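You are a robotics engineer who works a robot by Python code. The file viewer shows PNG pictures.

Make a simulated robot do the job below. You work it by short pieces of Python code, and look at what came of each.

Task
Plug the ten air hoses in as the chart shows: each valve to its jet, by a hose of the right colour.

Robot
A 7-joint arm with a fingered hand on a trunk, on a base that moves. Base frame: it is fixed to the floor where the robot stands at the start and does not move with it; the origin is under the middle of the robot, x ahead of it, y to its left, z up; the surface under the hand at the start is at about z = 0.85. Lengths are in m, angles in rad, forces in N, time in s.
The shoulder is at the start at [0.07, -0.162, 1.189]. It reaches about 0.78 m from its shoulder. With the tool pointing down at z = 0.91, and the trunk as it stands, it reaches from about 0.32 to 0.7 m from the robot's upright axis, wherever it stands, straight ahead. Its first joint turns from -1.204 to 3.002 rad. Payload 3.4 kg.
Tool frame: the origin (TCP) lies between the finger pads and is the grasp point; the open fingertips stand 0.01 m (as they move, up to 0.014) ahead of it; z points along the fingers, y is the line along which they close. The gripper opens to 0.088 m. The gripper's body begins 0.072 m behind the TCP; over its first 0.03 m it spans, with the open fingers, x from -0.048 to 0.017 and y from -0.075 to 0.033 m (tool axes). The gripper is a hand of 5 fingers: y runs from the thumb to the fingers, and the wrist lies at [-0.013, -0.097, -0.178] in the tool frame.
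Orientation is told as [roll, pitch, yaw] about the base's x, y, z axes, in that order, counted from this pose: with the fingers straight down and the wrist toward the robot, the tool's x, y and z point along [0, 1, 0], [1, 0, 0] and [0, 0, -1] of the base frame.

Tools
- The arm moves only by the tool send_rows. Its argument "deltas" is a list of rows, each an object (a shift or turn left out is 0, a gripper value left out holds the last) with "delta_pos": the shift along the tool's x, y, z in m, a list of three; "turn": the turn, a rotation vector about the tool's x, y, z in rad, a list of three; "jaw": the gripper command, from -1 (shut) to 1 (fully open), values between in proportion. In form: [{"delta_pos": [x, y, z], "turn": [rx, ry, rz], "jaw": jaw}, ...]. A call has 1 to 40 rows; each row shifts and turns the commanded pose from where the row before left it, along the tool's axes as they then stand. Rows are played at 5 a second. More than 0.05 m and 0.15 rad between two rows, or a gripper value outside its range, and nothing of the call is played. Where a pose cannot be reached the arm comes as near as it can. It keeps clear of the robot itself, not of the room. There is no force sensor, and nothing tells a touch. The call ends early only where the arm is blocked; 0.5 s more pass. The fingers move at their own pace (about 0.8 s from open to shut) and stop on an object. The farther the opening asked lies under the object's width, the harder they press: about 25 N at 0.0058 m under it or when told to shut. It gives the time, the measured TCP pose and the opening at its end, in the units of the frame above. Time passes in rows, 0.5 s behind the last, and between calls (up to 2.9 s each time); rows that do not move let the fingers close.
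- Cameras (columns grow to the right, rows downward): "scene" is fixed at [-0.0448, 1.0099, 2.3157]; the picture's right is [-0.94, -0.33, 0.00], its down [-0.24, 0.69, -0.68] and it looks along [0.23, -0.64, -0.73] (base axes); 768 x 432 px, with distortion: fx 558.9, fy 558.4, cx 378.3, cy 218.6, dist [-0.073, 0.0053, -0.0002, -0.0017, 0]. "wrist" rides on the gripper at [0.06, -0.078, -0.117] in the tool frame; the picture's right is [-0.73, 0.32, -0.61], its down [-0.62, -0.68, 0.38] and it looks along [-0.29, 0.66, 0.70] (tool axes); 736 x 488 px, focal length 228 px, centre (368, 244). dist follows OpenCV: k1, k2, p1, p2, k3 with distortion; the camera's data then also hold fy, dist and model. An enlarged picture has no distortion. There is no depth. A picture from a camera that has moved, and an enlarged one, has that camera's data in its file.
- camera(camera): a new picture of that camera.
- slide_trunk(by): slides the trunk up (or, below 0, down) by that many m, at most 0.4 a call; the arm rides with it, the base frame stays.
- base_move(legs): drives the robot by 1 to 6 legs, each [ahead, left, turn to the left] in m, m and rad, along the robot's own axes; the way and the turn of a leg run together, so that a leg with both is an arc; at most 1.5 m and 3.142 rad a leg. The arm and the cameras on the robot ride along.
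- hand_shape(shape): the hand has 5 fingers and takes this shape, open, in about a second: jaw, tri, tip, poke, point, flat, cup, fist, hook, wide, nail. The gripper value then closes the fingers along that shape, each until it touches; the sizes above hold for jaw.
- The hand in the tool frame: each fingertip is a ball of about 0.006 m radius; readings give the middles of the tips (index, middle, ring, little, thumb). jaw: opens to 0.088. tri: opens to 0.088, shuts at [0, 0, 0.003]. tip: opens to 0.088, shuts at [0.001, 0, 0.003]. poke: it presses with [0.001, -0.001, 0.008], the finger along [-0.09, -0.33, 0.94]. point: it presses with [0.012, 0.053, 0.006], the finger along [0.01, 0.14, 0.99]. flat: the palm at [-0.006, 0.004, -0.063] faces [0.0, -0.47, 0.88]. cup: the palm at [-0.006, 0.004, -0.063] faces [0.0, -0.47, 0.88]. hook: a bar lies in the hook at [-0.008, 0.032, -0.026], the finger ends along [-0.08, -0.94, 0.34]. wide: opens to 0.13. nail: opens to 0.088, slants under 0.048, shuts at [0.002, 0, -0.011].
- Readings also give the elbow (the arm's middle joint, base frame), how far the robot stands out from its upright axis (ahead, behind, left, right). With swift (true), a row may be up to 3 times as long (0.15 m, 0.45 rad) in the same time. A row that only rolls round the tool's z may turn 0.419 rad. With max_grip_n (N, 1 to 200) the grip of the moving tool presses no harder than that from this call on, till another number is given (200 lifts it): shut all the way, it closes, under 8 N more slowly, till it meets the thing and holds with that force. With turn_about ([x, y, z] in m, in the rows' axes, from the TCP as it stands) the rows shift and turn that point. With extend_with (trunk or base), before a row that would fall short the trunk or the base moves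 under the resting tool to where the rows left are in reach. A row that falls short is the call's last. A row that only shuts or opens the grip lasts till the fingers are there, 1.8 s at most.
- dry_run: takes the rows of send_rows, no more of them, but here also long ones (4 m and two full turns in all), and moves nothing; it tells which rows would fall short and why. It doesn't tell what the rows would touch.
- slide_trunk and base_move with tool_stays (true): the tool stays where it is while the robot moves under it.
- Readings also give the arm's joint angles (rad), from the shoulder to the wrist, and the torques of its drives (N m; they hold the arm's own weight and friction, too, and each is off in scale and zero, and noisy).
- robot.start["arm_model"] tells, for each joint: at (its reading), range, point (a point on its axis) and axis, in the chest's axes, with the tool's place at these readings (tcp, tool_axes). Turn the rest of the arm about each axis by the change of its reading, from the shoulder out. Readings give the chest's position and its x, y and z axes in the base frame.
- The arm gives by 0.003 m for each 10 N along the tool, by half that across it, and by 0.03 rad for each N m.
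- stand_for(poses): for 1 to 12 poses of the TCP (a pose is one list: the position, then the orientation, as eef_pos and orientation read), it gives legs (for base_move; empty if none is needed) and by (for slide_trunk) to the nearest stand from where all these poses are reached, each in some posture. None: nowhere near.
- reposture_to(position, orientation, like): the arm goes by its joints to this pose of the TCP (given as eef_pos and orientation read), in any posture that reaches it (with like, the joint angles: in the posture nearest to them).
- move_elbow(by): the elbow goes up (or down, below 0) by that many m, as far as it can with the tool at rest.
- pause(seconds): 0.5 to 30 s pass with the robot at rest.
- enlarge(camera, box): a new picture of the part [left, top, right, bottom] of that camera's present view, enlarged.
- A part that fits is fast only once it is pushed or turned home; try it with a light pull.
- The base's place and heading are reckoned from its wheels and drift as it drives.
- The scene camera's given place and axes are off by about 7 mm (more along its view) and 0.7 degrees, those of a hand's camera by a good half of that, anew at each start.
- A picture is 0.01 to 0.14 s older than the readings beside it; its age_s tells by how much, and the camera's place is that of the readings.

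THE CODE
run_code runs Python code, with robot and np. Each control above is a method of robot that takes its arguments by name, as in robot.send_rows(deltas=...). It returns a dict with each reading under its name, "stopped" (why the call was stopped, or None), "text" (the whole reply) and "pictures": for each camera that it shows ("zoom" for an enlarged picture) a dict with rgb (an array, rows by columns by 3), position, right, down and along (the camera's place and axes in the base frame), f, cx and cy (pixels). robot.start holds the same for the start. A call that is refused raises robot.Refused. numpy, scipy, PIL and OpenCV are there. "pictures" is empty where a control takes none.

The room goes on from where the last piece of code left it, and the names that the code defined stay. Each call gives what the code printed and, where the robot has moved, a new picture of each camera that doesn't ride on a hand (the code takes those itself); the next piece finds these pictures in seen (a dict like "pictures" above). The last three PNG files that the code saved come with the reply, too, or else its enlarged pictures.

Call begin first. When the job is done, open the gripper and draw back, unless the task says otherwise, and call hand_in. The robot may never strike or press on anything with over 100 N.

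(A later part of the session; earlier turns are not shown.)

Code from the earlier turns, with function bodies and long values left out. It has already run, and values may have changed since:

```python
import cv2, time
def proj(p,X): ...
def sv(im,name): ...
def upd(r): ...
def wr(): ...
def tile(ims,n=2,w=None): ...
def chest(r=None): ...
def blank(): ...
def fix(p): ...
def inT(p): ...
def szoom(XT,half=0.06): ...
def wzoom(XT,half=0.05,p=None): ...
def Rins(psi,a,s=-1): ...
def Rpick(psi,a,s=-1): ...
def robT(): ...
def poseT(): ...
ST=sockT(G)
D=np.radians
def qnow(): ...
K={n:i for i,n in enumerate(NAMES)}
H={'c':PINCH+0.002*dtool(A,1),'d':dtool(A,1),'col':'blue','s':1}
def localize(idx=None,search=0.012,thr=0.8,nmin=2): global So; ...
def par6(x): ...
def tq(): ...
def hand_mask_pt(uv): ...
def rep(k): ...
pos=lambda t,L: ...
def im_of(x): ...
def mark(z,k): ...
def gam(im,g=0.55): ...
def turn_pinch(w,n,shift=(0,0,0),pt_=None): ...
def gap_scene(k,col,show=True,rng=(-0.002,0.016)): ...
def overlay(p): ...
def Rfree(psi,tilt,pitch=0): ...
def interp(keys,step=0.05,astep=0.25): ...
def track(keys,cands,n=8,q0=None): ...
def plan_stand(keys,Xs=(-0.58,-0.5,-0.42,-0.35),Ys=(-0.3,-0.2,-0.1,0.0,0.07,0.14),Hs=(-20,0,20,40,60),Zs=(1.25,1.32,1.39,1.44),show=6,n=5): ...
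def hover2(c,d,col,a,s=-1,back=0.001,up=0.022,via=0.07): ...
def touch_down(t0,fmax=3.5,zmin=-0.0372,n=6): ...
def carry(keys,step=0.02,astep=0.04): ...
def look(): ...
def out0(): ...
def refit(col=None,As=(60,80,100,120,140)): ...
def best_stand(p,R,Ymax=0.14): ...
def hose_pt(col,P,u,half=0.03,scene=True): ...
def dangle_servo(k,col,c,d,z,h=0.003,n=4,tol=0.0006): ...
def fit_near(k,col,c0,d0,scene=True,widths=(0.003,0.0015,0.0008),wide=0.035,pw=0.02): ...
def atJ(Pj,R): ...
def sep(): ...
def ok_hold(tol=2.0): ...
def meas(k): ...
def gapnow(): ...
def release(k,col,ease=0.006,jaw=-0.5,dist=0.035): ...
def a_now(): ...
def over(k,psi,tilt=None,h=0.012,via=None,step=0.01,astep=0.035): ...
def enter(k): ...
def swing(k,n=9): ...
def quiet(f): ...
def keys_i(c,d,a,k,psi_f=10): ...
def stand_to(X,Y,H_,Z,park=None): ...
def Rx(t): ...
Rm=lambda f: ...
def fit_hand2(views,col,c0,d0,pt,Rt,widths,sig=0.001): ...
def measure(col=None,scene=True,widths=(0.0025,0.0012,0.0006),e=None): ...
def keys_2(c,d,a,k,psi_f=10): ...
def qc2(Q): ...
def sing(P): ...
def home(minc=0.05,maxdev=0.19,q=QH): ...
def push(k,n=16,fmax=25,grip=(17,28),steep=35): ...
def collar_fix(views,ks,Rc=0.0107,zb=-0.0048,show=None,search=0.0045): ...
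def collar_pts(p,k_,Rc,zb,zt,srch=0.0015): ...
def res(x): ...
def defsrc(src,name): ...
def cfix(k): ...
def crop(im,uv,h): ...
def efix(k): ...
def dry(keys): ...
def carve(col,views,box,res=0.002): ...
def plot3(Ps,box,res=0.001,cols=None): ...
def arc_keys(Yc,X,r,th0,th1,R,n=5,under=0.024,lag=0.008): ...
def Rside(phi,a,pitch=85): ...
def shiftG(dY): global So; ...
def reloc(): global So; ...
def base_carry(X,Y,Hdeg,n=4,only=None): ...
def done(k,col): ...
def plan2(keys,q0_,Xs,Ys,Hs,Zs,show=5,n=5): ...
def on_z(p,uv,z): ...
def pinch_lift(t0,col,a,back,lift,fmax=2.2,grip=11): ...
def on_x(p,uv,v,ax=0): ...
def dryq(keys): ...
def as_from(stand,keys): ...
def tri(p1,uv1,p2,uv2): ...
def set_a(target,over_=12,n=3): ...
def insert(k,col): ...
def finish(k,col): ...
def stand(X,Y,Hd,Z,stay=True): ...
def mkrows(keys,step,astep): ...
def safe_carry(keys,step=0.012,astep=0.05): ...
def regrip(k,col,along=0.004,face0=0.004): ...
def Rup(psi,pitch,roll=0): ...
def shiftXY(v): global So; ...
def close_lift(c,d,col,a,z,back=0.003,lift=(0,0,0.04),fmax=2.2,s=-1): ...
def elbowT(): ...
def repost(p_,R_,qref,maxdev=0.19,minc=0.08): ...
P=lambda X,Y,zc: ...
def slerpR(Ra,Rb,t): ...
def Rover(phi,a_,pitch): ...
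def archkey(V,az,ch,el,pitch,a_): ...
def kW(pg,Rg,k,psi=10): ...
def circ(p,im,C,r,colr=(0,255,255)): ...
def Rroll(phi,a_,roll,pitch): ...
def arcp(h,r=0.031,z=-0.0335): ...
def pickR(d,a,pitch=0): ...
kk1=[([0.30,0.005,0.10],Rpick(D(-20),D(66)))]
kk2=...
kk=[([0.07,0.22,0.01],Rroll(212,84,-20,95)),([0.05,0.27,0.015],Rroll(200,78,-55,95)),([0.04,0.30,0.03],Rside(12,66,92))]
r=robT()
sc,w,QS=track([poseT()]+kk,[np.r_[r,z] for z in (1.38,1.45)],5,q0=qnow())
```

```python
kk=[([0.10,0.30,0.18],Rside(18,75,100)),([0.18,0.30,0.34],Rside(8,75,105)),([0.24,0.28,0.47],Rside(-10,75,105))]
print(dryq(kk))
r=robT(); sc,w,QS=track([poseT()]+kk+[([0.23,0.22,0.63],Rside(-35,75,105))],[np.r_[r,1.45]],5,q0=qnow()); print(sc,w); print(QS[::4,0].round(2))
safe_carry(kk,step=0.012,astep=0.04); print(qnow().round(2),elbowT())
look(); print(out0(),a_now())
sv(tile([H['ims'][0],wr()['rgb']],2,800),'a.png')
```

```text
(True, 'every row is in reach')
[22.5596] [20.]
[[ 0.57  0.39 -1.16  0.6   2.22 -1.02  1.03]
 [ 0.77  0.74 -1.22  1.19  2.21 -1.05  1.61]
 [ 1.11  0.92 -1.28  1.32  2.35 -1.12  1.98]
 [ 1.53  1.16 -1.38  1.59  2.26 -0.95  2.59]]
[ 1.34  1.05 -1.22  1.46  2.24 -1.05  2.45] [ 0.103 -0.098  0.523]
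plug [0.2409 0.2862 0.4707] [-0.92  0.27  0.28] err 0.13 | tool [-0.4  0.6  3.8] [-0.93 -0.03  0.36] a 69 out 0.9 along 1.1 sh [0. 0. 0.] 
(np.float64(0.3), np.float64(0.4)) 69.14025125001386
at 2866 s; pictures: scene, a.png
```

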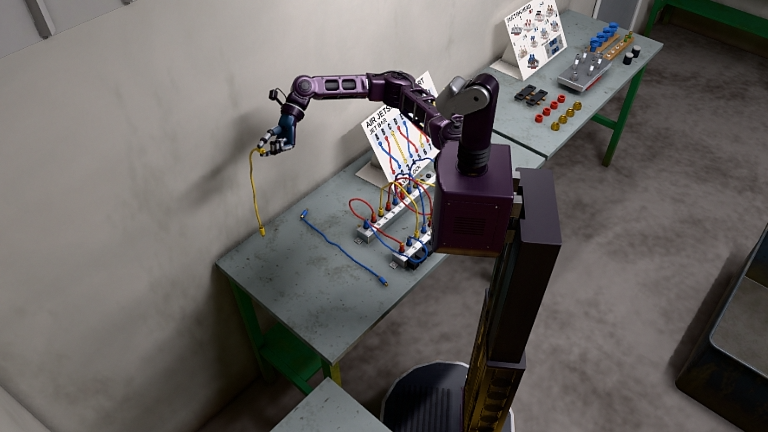

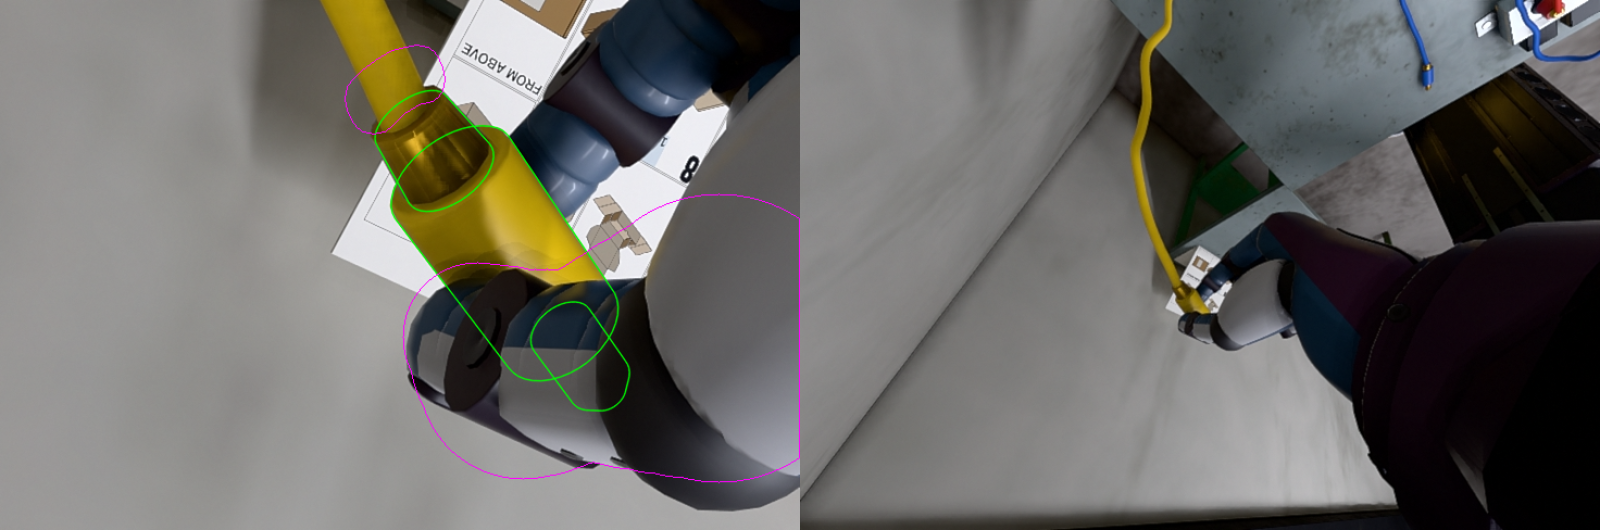

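```python
for kk in ([([0.22,0.28,0.61],Rside(-10,69,100))],[([0.20,0.27,0.61],Rside(-5,69,95))],[([0.20,0.27,0.60],Rside(-10,69,88))]):
    ok=dryq(kk); print(ok)
    if ok[0]: break
safe_carry(kk,step=0.015,astep=0.04); print(qnow().round(2),elbowT())
upd(robot.pause(seconds=2))
pt,Rt=poseT()
s=szoom(pt+[0.08,-0.02,-0.2],0.28); im=s['rgb'].copy()
for dzz in (0.36,0.38,0.40,0.42):
    cv2.circle(im,tuple(np.ravel(proj(s,pt+[0.09,-0.015,-dzz])).round().astype(int)),2,(255,0,255),-1)
sv(tile([im,wr()['rgb']],2,800),'a.png')
```

```text
(True, 'every row is in reach')
[ 1.69  1.01 -1.24  1.41  2.27 -1.3   2.56] [ 0.106 -0.087  0.587]
at 2874 s; pictures: scene, a.png
```

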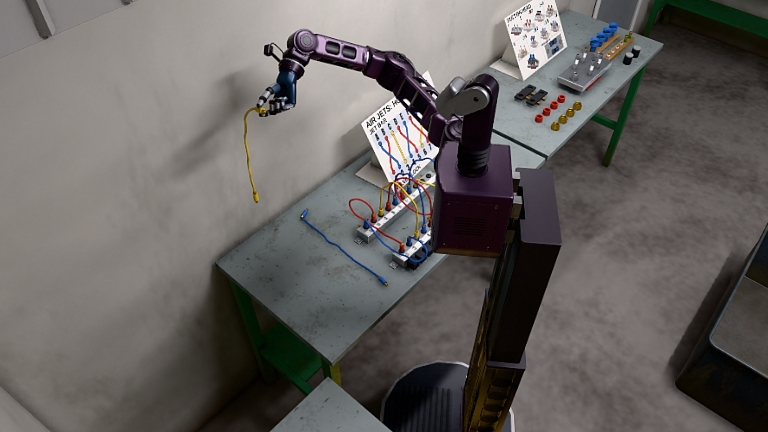

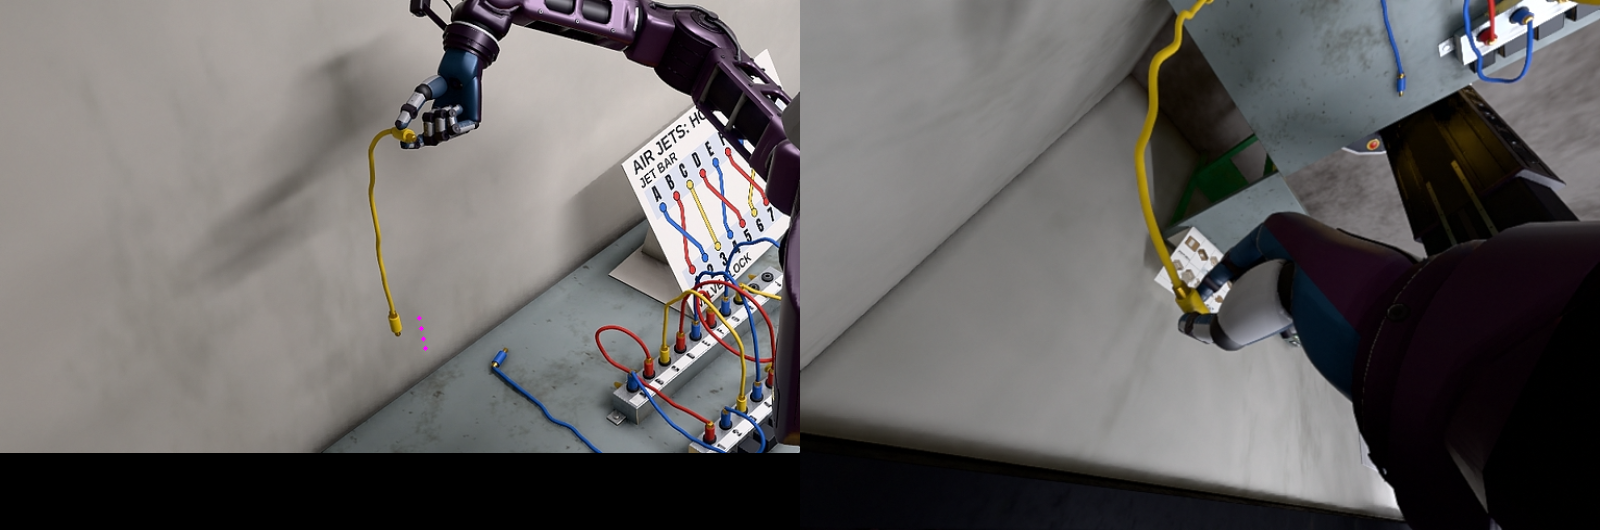

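```python
base_carry(-0.44,0.08,8,n=3)
a1=szoom(np.array([0.2,-0.1,0.25]),0.3)['rgb']
print(sep()); sv(a1,'a.png')
```

```text
base [-0.444  0.079  0.134] tool [ 0.138 -0.021  0.609] aim [ 0.136 -0.015] None
0.022521545240058463
at 2878 s; pictures: scene, a.png
```

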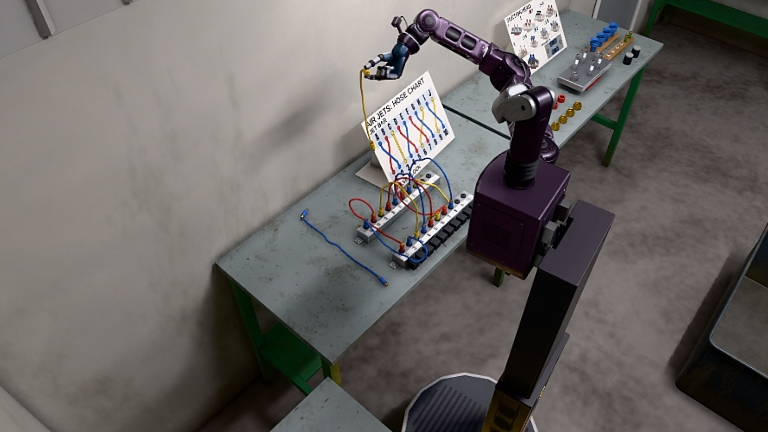

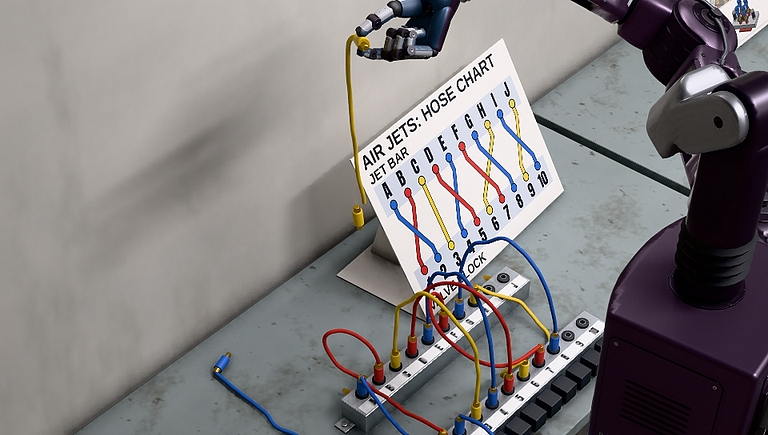

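```python
base_carry(-0.48,-0.34,0,n=3)
k=K['9']; col='yellow'
look(); print(out0(),a_now(),poseT()[0].round(3))
keys9=[([0.075,-0.53,0.45],Rside(-52,66,100)),([0.075,-0.54,0.33],Rside(-55,66,100)),([0.04,-0.45,0.22],Rside(-58,64,95)),([0.01,-0.36,0.12],Rside(-60,60,80)),([0.0,-0.31,0.085],Rside(-60,56,45)),(ST[k]+[0,0,0.045],Rside(-58,54,0)),(ST[k]+[0,0,0.01],Rins(D(-58),D(33)))]
r=robT(); Zs=(1.33,1.38,1.45); sc,w,QS=track([poseT()]+keys9,[np.r_[r,z] for z in Zs],5,q0=qnow()); print(sc,w); print(QS[::5,2].round(2))
c_,Q_=plan2(keys9[1:],qnow(),(-0.6,-0.54,-0.48,-0.42),(-0.42,-0.34,-0.26),(-15,0,15),(1.33,1.39,1.44)); print(Q_[::5].round(2))
print(dryq(keys9)); blank()
```

```text
base [-0.478 -0.336 -0.004] tool [ 0.079 -0.518  0.611] aim [ 0.083 -0.517] None
plug [ 0.0802 -0.514   0.6114] [-0.71  0.67  0.21] err 0.16 | tool [-0.1 -0.   3. ] [-0.95 -0.04  0.32] a 71 out 0.3 along 0.6 sh [0. 0. 0.] 
(np.float64(0.4), np.float64(0.6)) 71.2208192296597 [ 0.079 -0.518  0.611]
[26.8793 25.7598 25.9629] [20. 20. 20.]
[[ 1.69  1.02 -1.23  1.39  2.28 -1.31  2.53]
 [ 1.24  1.15 -1.32  1.55  2.31 -0.9   2.2 ]
 [ 0.57  0.89 -0.98  1.61  1.75 -0.57  2.27]
 [ 0.19  0.32 -0.73  1.58  0.26 -0.79  2.56]
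 [ 0.08 -0.08 -0.69  1.13 -1.22 -0.82  2.74]]
[-0.6  -0.34] 0 1.39 score 3.69 worst 2.42 [ 1.31  0.68 -1.26  0.7   2.31 -1.18  1.95] [ 0.67 -0.21 -0.89  0.57 -0.5  -0.95  2.36]
[-0.54 -0.26] 0 1.33 score 4.01 worst 2.44 [ 1.37  0.98 -1.25  0.96  2.35 -1.27  2.03] [ 0.41  0.2  -0.85  1.51 -0.36 -1.35  2.09]
[-0.6  -0.34] 15 1.33 score 4.02 worst 2.42 [ 1.34  1.17 -1.26  1.04  2.37 -1.13  2.11] [ 0.46  0.13 -0.61  1.29 -0.43 -1.31  2.1 ]
[-0.48 -0.26] 0 1.33 score 4.36 worst 2.59 [ 1.3   1.22 -1.26  1.35  2.39 -1.14  2.1 ] [ 0.13  0.12 -0.67  1.73 -0.55 -1.35  1.92]
[-0.54 -0.26] 15 1.39 score 5.34 worst 3.43 [ 1.18  1.37 -1.38  1.08  2.63 -1.13  1.79] [ 0.15  0.22 -0.45  1.46 -0.52 -1.15  2.09]
[[ 1.31  0.68 -1.26  0.7   2.31 -1.18  1.95]
 [ 0.95  0.59 -1.32  1.19  1.74 -0.52  2.25]
 [ 0.7   0.23 -1.16  1.22  0.09 -0.87  2.81]
 [ 0.67 -0.21 -0.89  0.57 -0.5  -0.95  2.36]]
(True, 'every row is in reach')
at 2888 s; pictures: scene, n.png
```

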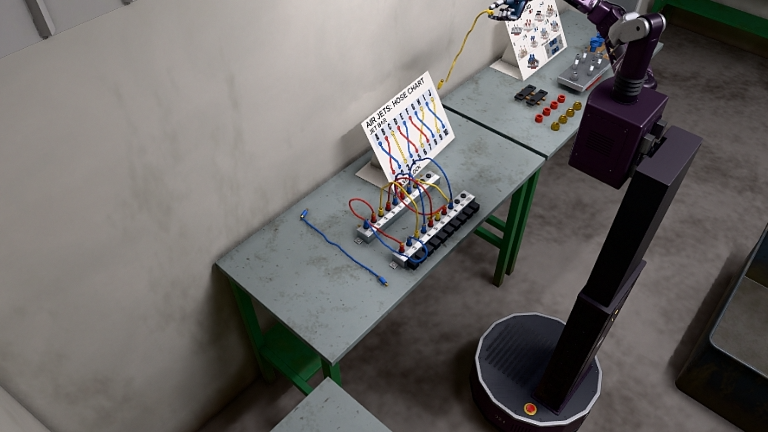

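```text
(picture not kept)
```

```python
upd(robot.pause(seconds=12))
pt,Rt=poseT(); P0=pt+[0.09,-0.085,-0.35]; ims=[]
for i in range(3):
    s=szoom(P0+[0,0,0.1],0.25); im=s['rgb'].copy(); cv2.circle(im,tuple(np.ravel(proj(s,P0)).round().astype(int)),3,(255,0,255),-1); ims.append(im); upd(robot.pause(seconds=0.5))
print(sep()); sv(tile(ims+[wr()['rgb']],2,700),'a.png')
```

```text
0.023975195515365456
at 2906 s; pictures: scene, a.png
```

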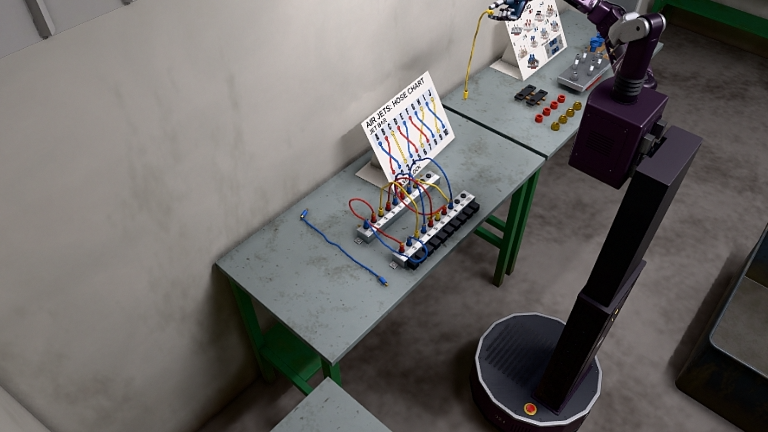

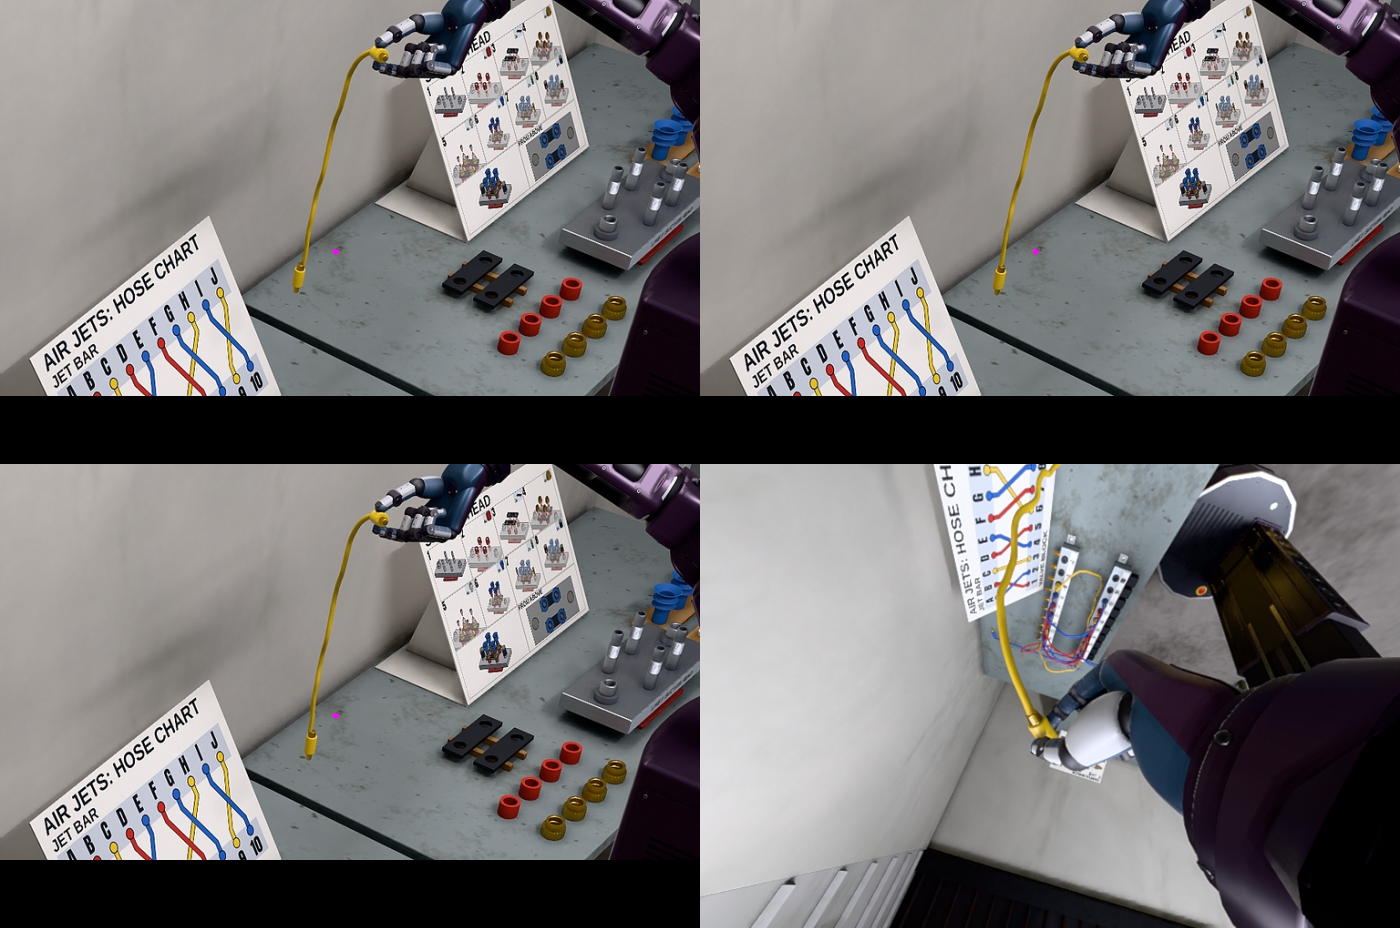

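```python
safe_carry([([0.04,-0.53,0.47],Rside(-52,70,100))],step=0.012,astep=0.04)
stand(-0.57,-0.33,0,1.39)
print(sep(),elbowT())
pt,Rt=poseT(); w=inT(fix(wr())); z=wzoom(np.array([0.08,-0.33,0]),0.12,w); im=z['rgb'].copy()
for n_ in ('9','10','I','J'): circ(z,im,ST[K[n_]],0.0105)
P0=pt+[0.09,-0.085,-0.35]; s=szoom(P0+[0,0,0.1],0.3); im2=s['rgb'].copy()
for P_ in (P0,pt): cv2.circle(im2,tuple(np.ravel(proj(s,P_)).round().astype(int)),3,(255,0,255),-1)
sv(tile([im,im2,w['rgb']],2,800),'a.png')
```

```text
base [-0.5672 -0.3254  0.0013] None
chest 1.391 [ 1.53  0.98 -1.28  1.31  2.22 -1.13  2.44] [ 0.04  -0.526  0.469]
0.022524209198105046 [-0.306 -0.731  0.497]
at 2917 s; pictures: scene, a.png
```

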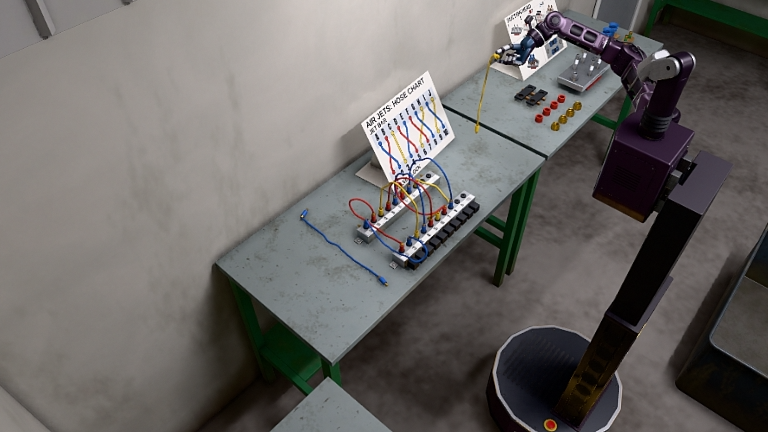

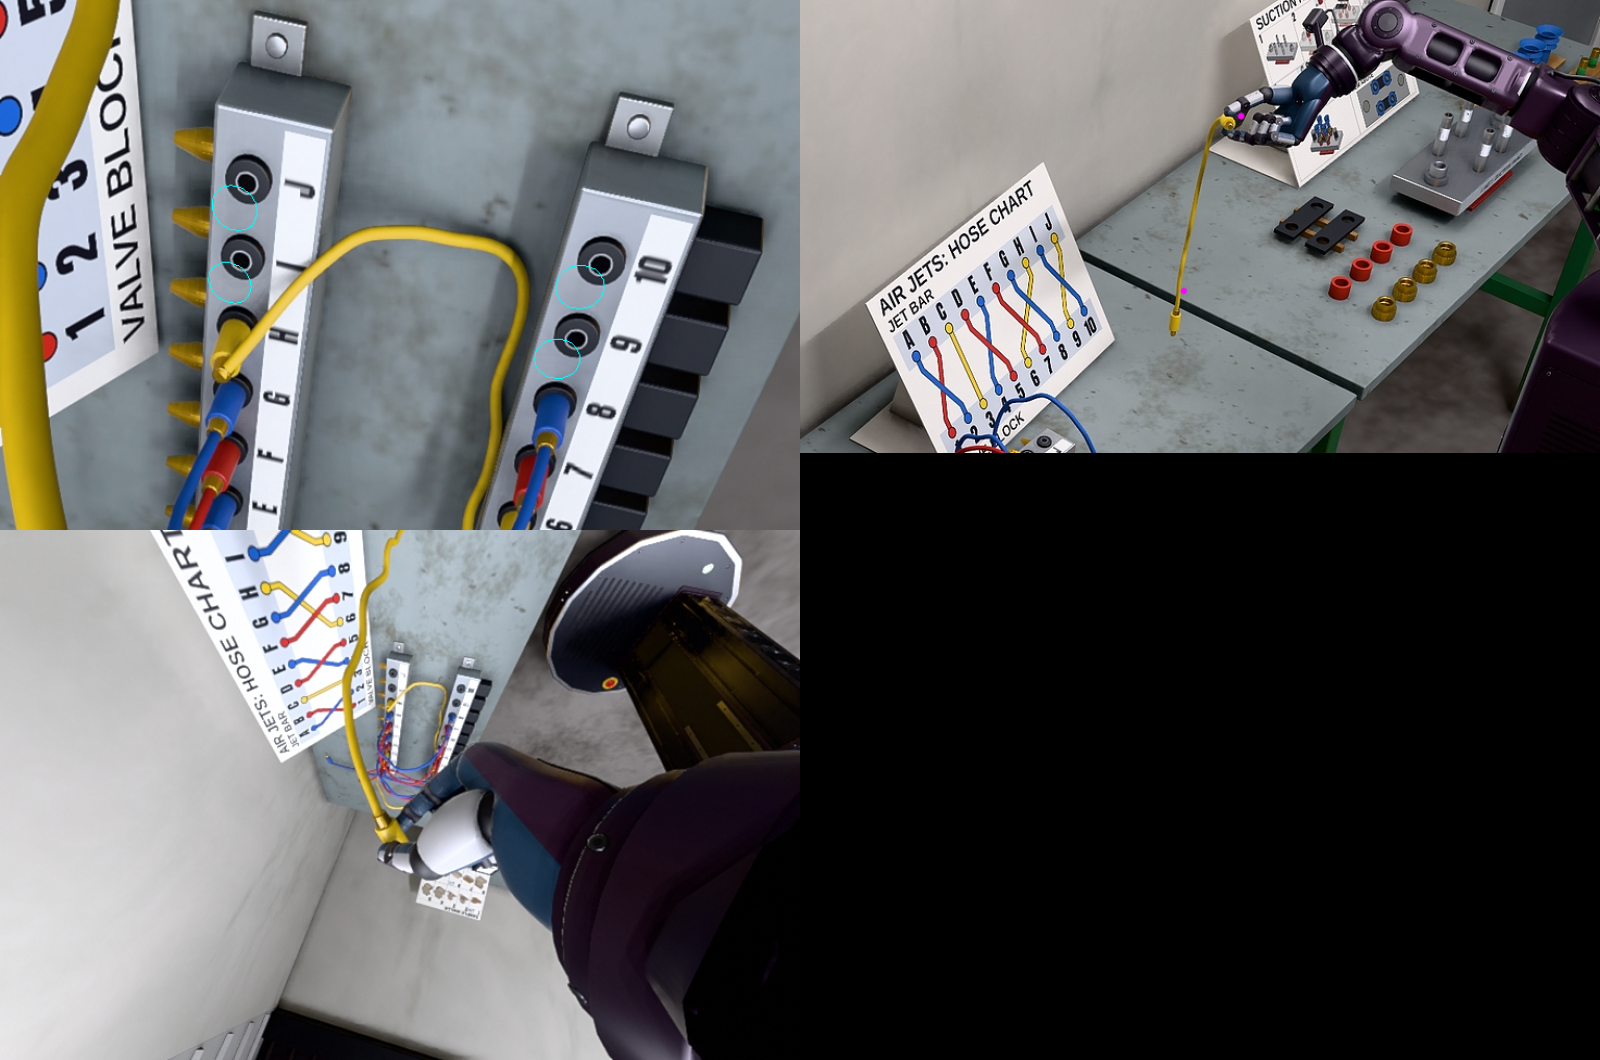

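```python
p=localize(search=0.02)
kk=[([0.06,-0.56,0.38],Rside(-58,70,100)),([0.058,-0.555,0.35],Rside(-58,70,100)),([0.045,-0.51,0.305],Rside(-60,68,98)),([0.025,-0.44,0.22],Rside(-62,64,92))]
print(dryq(kk)); safe_carry(kk,step=0.01,astep=0.04); print(qnow().round(2),elbowT())
look(); print(out0(),a_now())
sv(tile([H['ims'][0],wr()['rgb'],szoom(np.array([0.07,-0.48,0.08]),0.22)['rgb']],2,800),'a.png')
```

```text
localized ['9', '10', 'I', 'J'] res 0.03 shift [ -5.3 -14.1   2.2] turn [-1.2 -0.1  3.7]
(True, 'every row is in reach')
[ 1.08  0.9  -1.46  1.5   1.93 -0.45  2.38] [-0.304 -0.704  0.4  ]
plug [ 0.0287 -0.4398  0.2196] [-0.46  0.88  0.1 ] err 0.14 | tool [-0.2  1.   3.9] [-0.89 -0.07  0.45] a 63 out 1.0 along 1.0 sh [0. 0. 0.] 
(np.float64(0.1), np.float64(-0.2)) 63.288661939618486
at 2929 s; pictures: scene, a.png
```

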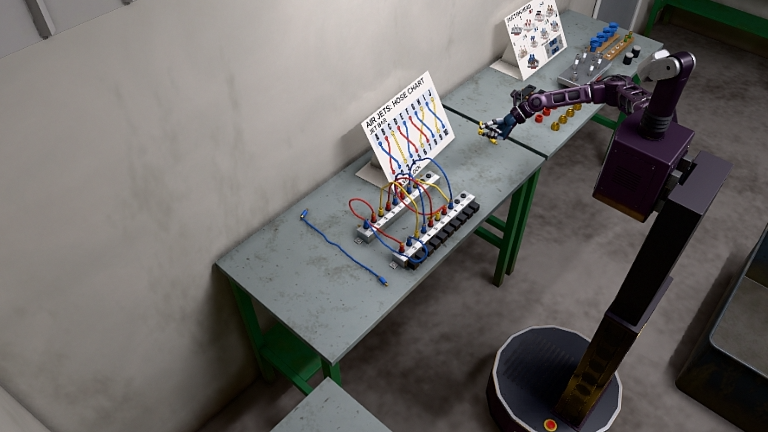

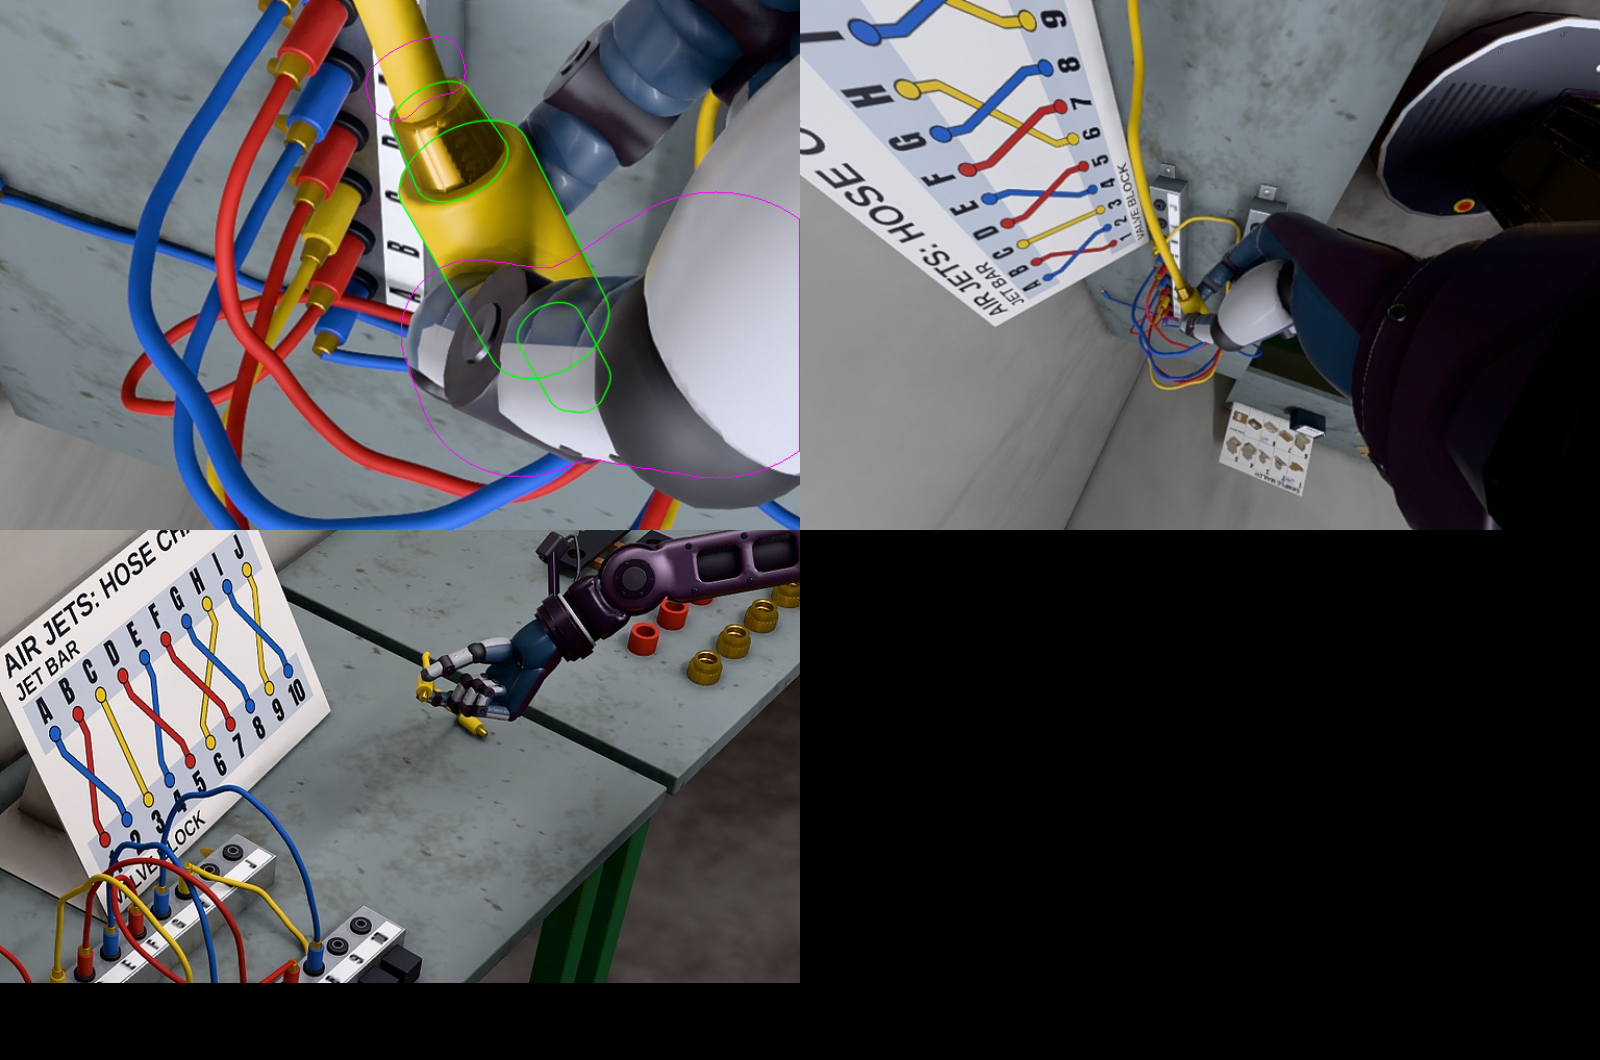

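```python
kk=[([0.008,-0.36,0.13],Rside(-69,60,80)),([0.0,-0.315,0.09],Rside(-69,56,45))]
print(dryq(kk+[(ST[k]+[0,0,0.045],Rside(-68,54,0)),(ST[k]+[0,0,0.01],Rins(D(-68),D(35)))]))
safe_carry(kk,step=0.008,astep=0.04); print(qnow().round(2),elbowT())
look(); print(out0(),a_now())
sv(tile([H['ims'][0],wr()['rgb'],szoom(np.array([0.05,-0.44,0.05]),0.2)['rgb']],2,800),'a.png')
```

```text
(True, 'every row is in reach')
[ 0.42  0.23 -0.77  1.5   0.05 -1.02  2.7 ] [-0.353 -0.528  0.226]
plug [ 0.0008 -0.313   0.0893] [-0.35  0.64 -0.69] err 0.16 | tool [-0.7  0.2  4.1] [-0.88 -0.02  0.48] a 61 out 0.9 along 1.7 sh [0. 0. 0.] 
(np.float64(0.7), np.float64(1.4)) 61.47546506804893
at 2941 s; pictures: scene, a.png
```

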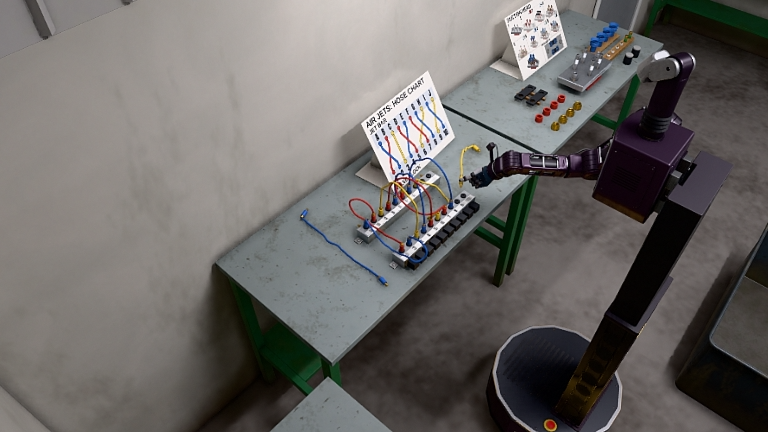

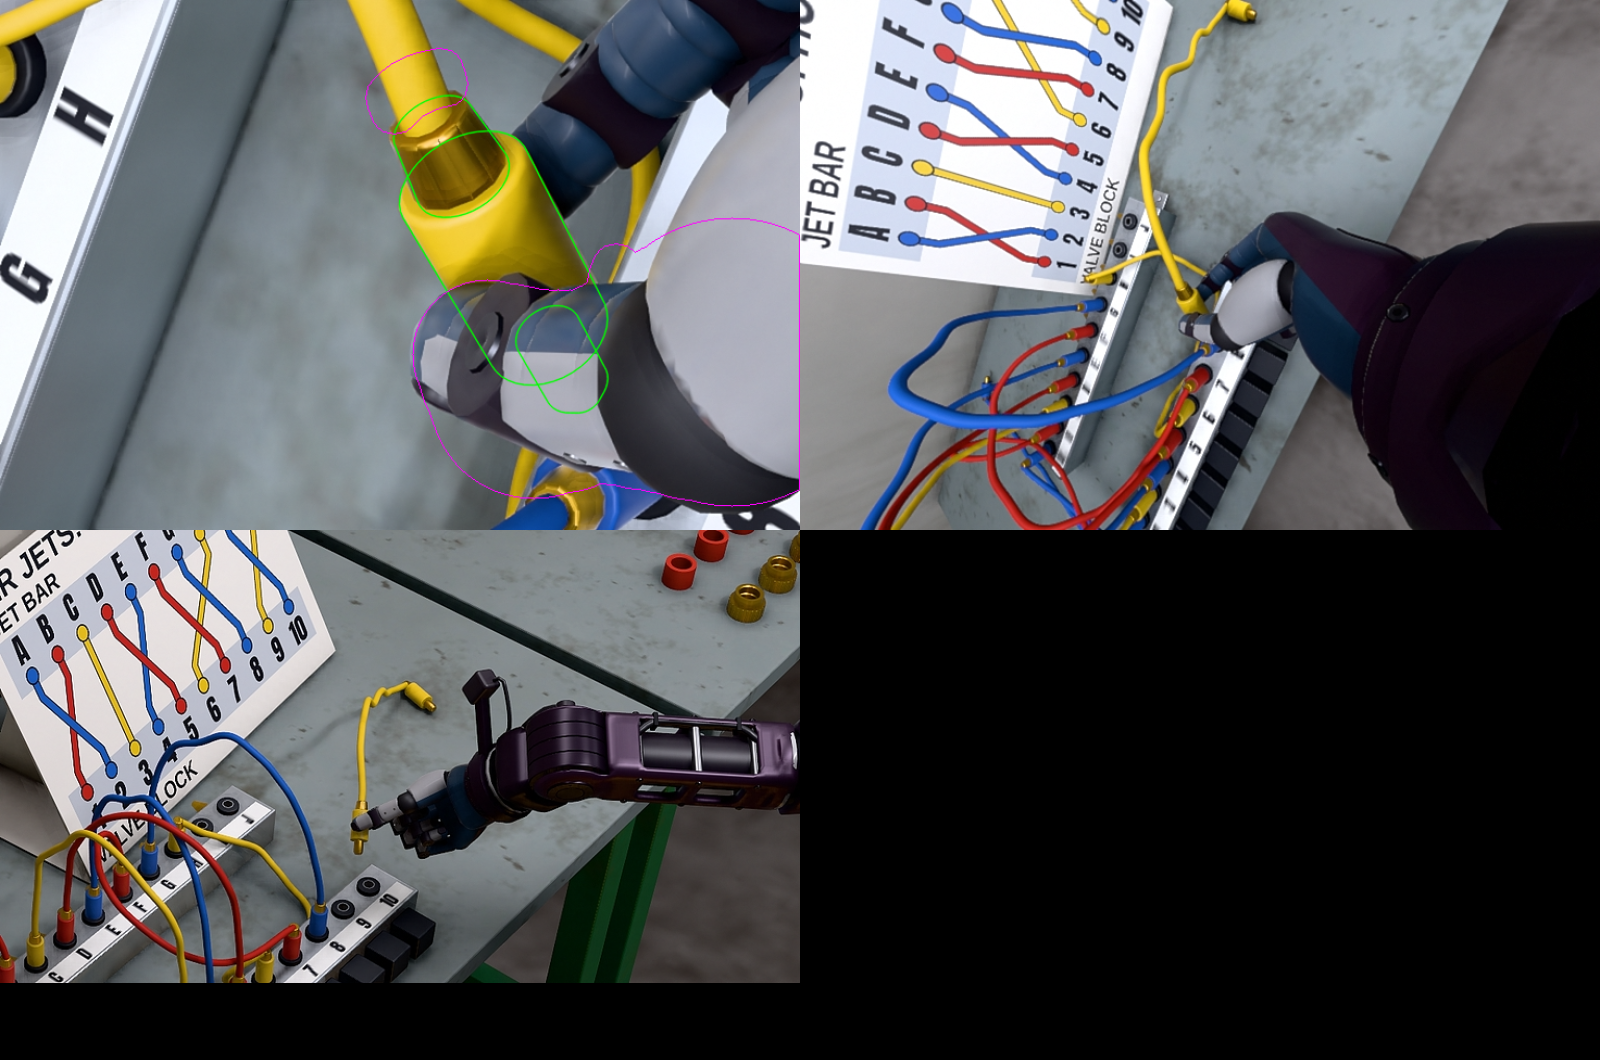

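```python
p=localize(search=0.012)
kk=[(ST[k]+[0,-0.004,0.062],Rside(-67,54,18)),(ST[k]+[0,0,0.046],Rside(-66,54,0))]
safe_carry(kk,step=0.006,astep=0.035); print(qnow().round(2))
look(); tp=meas(k); print(out0(),a_now())
sv(tile(H['ims']+[wr()['rgb'],szoom(np.array([0.05,-0.44,0.05]),0.2)['rgb']],2,800),'a.png')
```

```text
localized ['I', 'J'] res 0.01 shift [ 0.2  0.6 -0.2] turn [-0.  -0.1  2.1]
[ 0.46  0.   -1.03  1.07 -0.73 -1.16  2.78]
plug [-0.0008 -0.2985  0.0432] [-0.64 -0.31 -0.7 ] err 0.17 | tool [-2.  -0.7  2.6] [-0.99  0.03 -0.17] a 100 out 0.5 along 2.2 sh [0. 0. 0.] 
plug [-0.0001 -0.2972  0.0428] [-0.73 -0.3  -0.62] err 0.16 | tool [-1.9 -0.5  2.9] [-0.96 -0.03 -0.27] a 106 out 1.0 along 2.0 sh [-0.4 -0.4  0.1] e
   tip ball [-15.7  -1.6  29.5] tilt 51.8 gap 34.8 tips [[0.9, 10.8, 3.1], [0.1, -12.2, 3.8]]
(np.float64(1.8), np.float64(2.2)) 105.93489116327093
at 2951 s; pictures: scene, a.png
```

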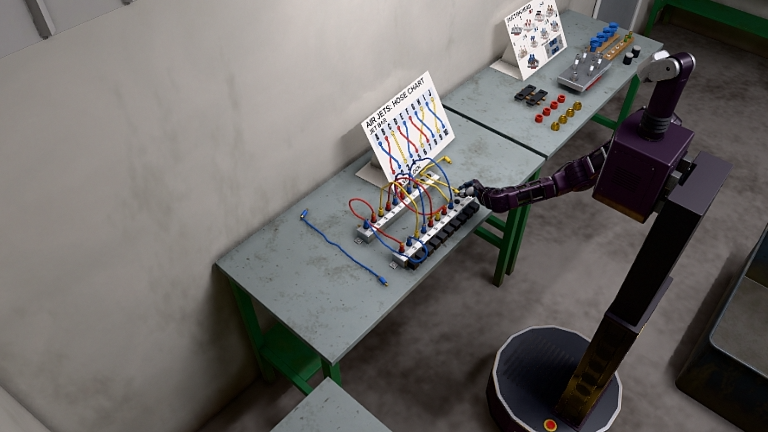

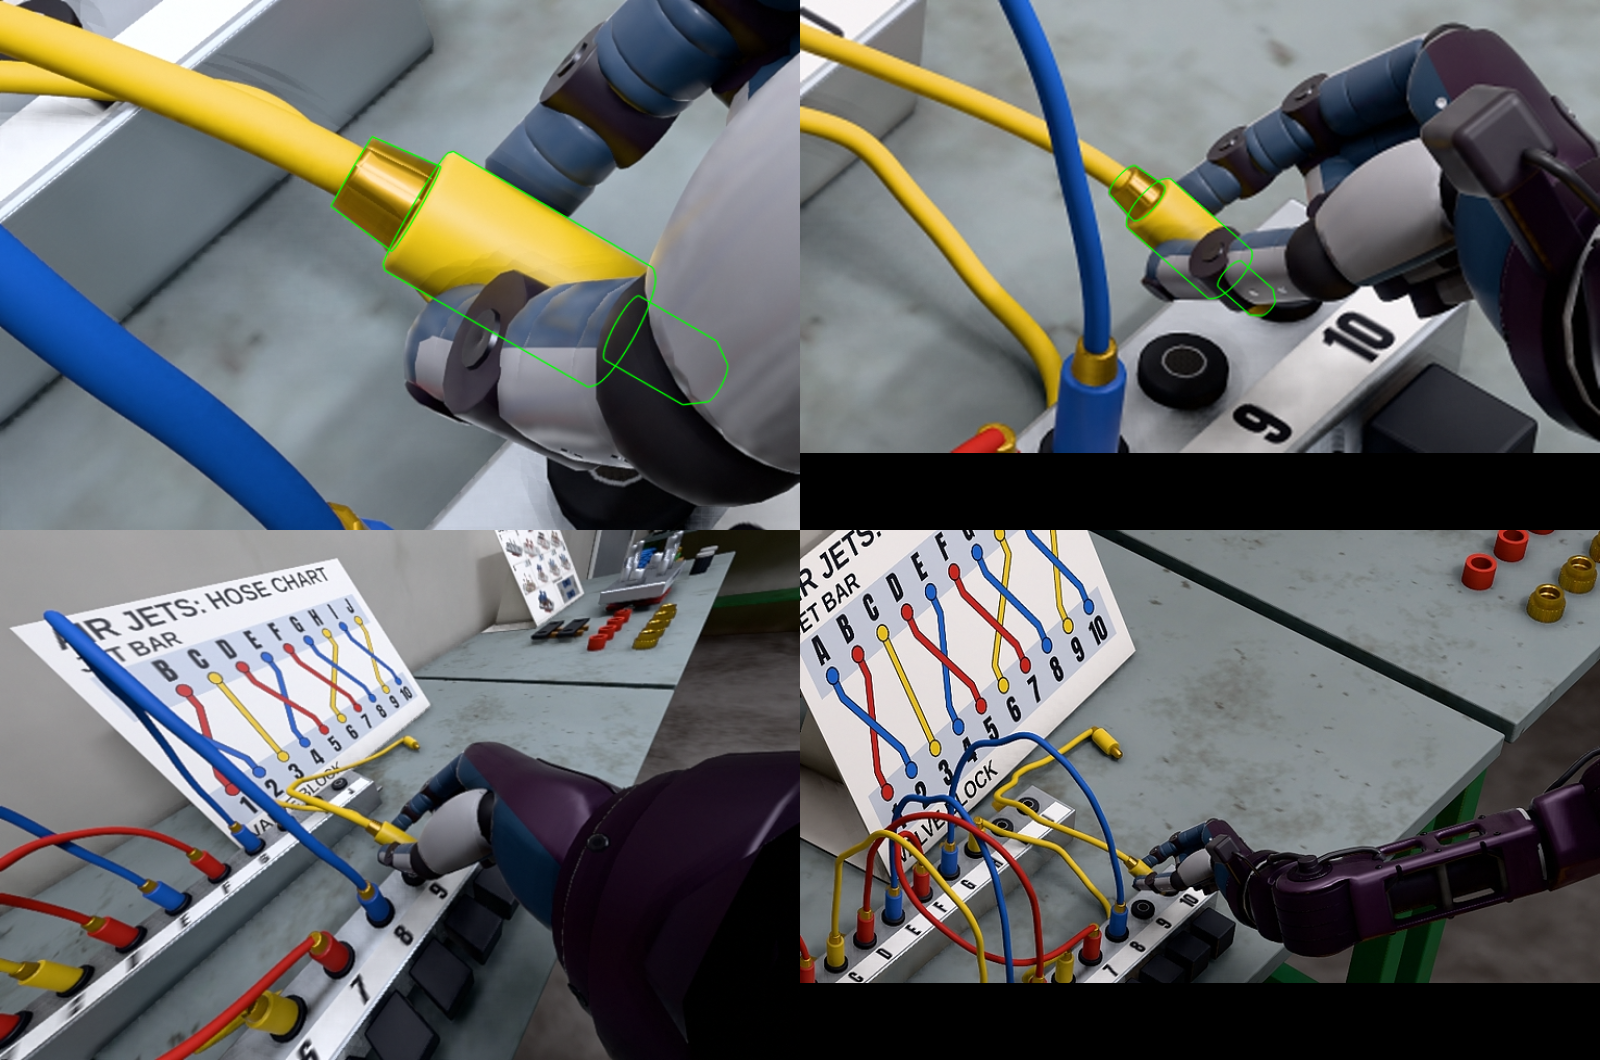

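```python
kk=[([-0.005,-0.315,0.075],Rside(-60,65,25)),([-0.02,-0.325,0.12],Rside(-48,70,65)),([-0.06,-0.315,0.15],Rside(-38,62,88)),([-0.11,-0.295,0.15],Rside(-28,55,88))]
print(dryq(kk)); safe_carry(kk,step=0.008,astep=0.04); print(qnow().round(2),elbowT(),sep())
refit(As=(45,60,75,90,105)); print(out0(),a_now())
sv(tile([H['ims'][0],wr()['rgb'],szoom(np.array([0.03,-0.42,0.05]),0.2)['rgb']],2,800),'a.png')
```

```text
(True, 'every row is in reach')
[ 0.54  0.46 -0.74  1.46  1.51 -1.22  1.88] [-0.33  -0.601  0.259] 0.022628742784343986
plug [-0.1075 -0.2959  0.1501] [-1.   -0.   -0.05] err 0.16 | tool [-0.2 -1.4  1.2] [-0.99  0.02  0.12] a 83 out -1.4 along 0.3 sh [0. 0. 0.] 
(np.float64(0.5), np.float64(1.6))
(np.float64(0.5), np.float64(1.6)) 83.03252485391822
at 2966 s; pictures: scene, a.png
```

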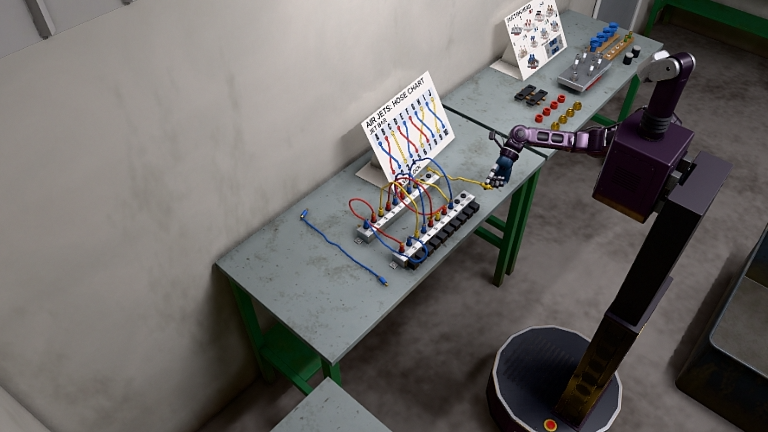

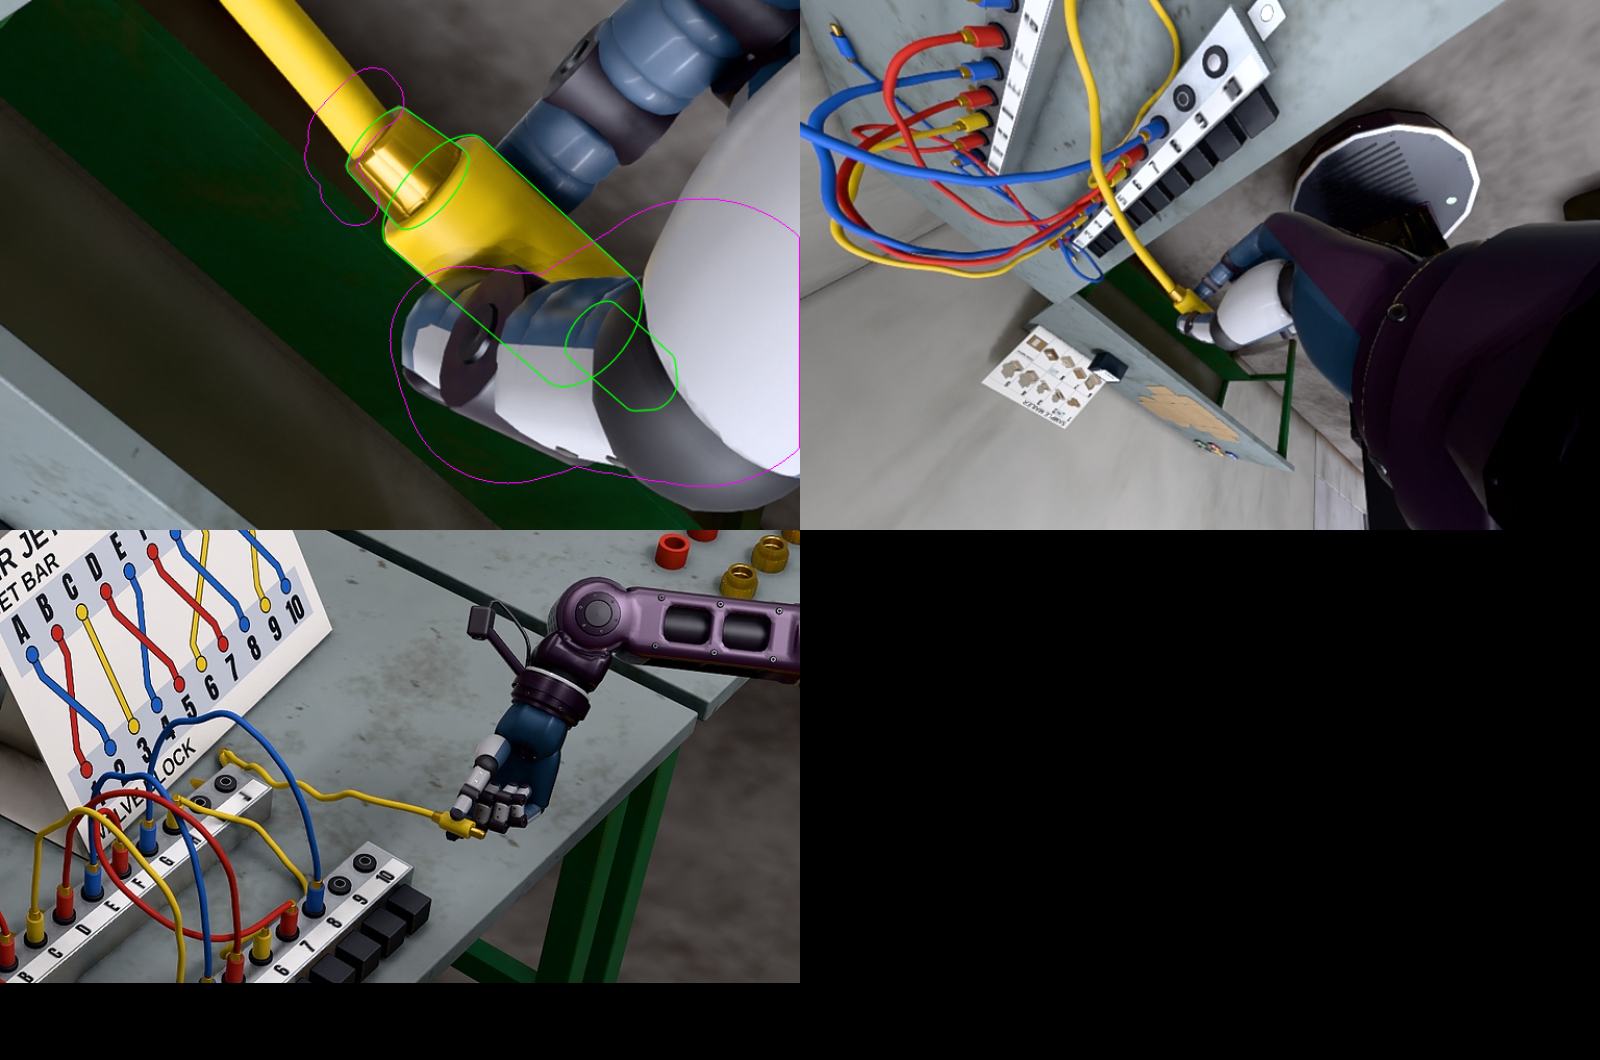

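```python
kk=[([-0.02,-0.35,0.26],Rside(-22,75,95)),([0.07,-0.40,0.36],Rside(-25,80,100)),([0.07,-0.43,0.43],Rside(-35,80,100)),([0.055,-0.58,0.42],Rside(-50,80,100))]
print(dryq(kk)); safe_carry(kk,step=0.01,astep=0.04); upd(robot.pause(seconds=6)); print(qnow().round(2),sep())
look(); print(out0(),a_now())
sv(tile([H['ims'][0],szoom(np.array([0.08,-0.58,0.18]),0.3)['rgb']],2,800),'a.png')
```

```text
(True, 'every row is in reach')
[ 1.3   1.02 -1.02  1.26  2.05 -1.17  2.46] 0.022211933729416714
plug [ 0.0569 -0.5741  0.4229] [-0.54  0.82  0.21] err 0.15 | tool [-1.4  0.3  4.6] [-0.96 -0.04  0.28] a 73 out 1.5 along 2.2 sh [0. 0. 0.] 
(np.float64(1.1), np.float64(1.8)) 73.45978924299756
at 2990 s; pictures: scene, a.png
```

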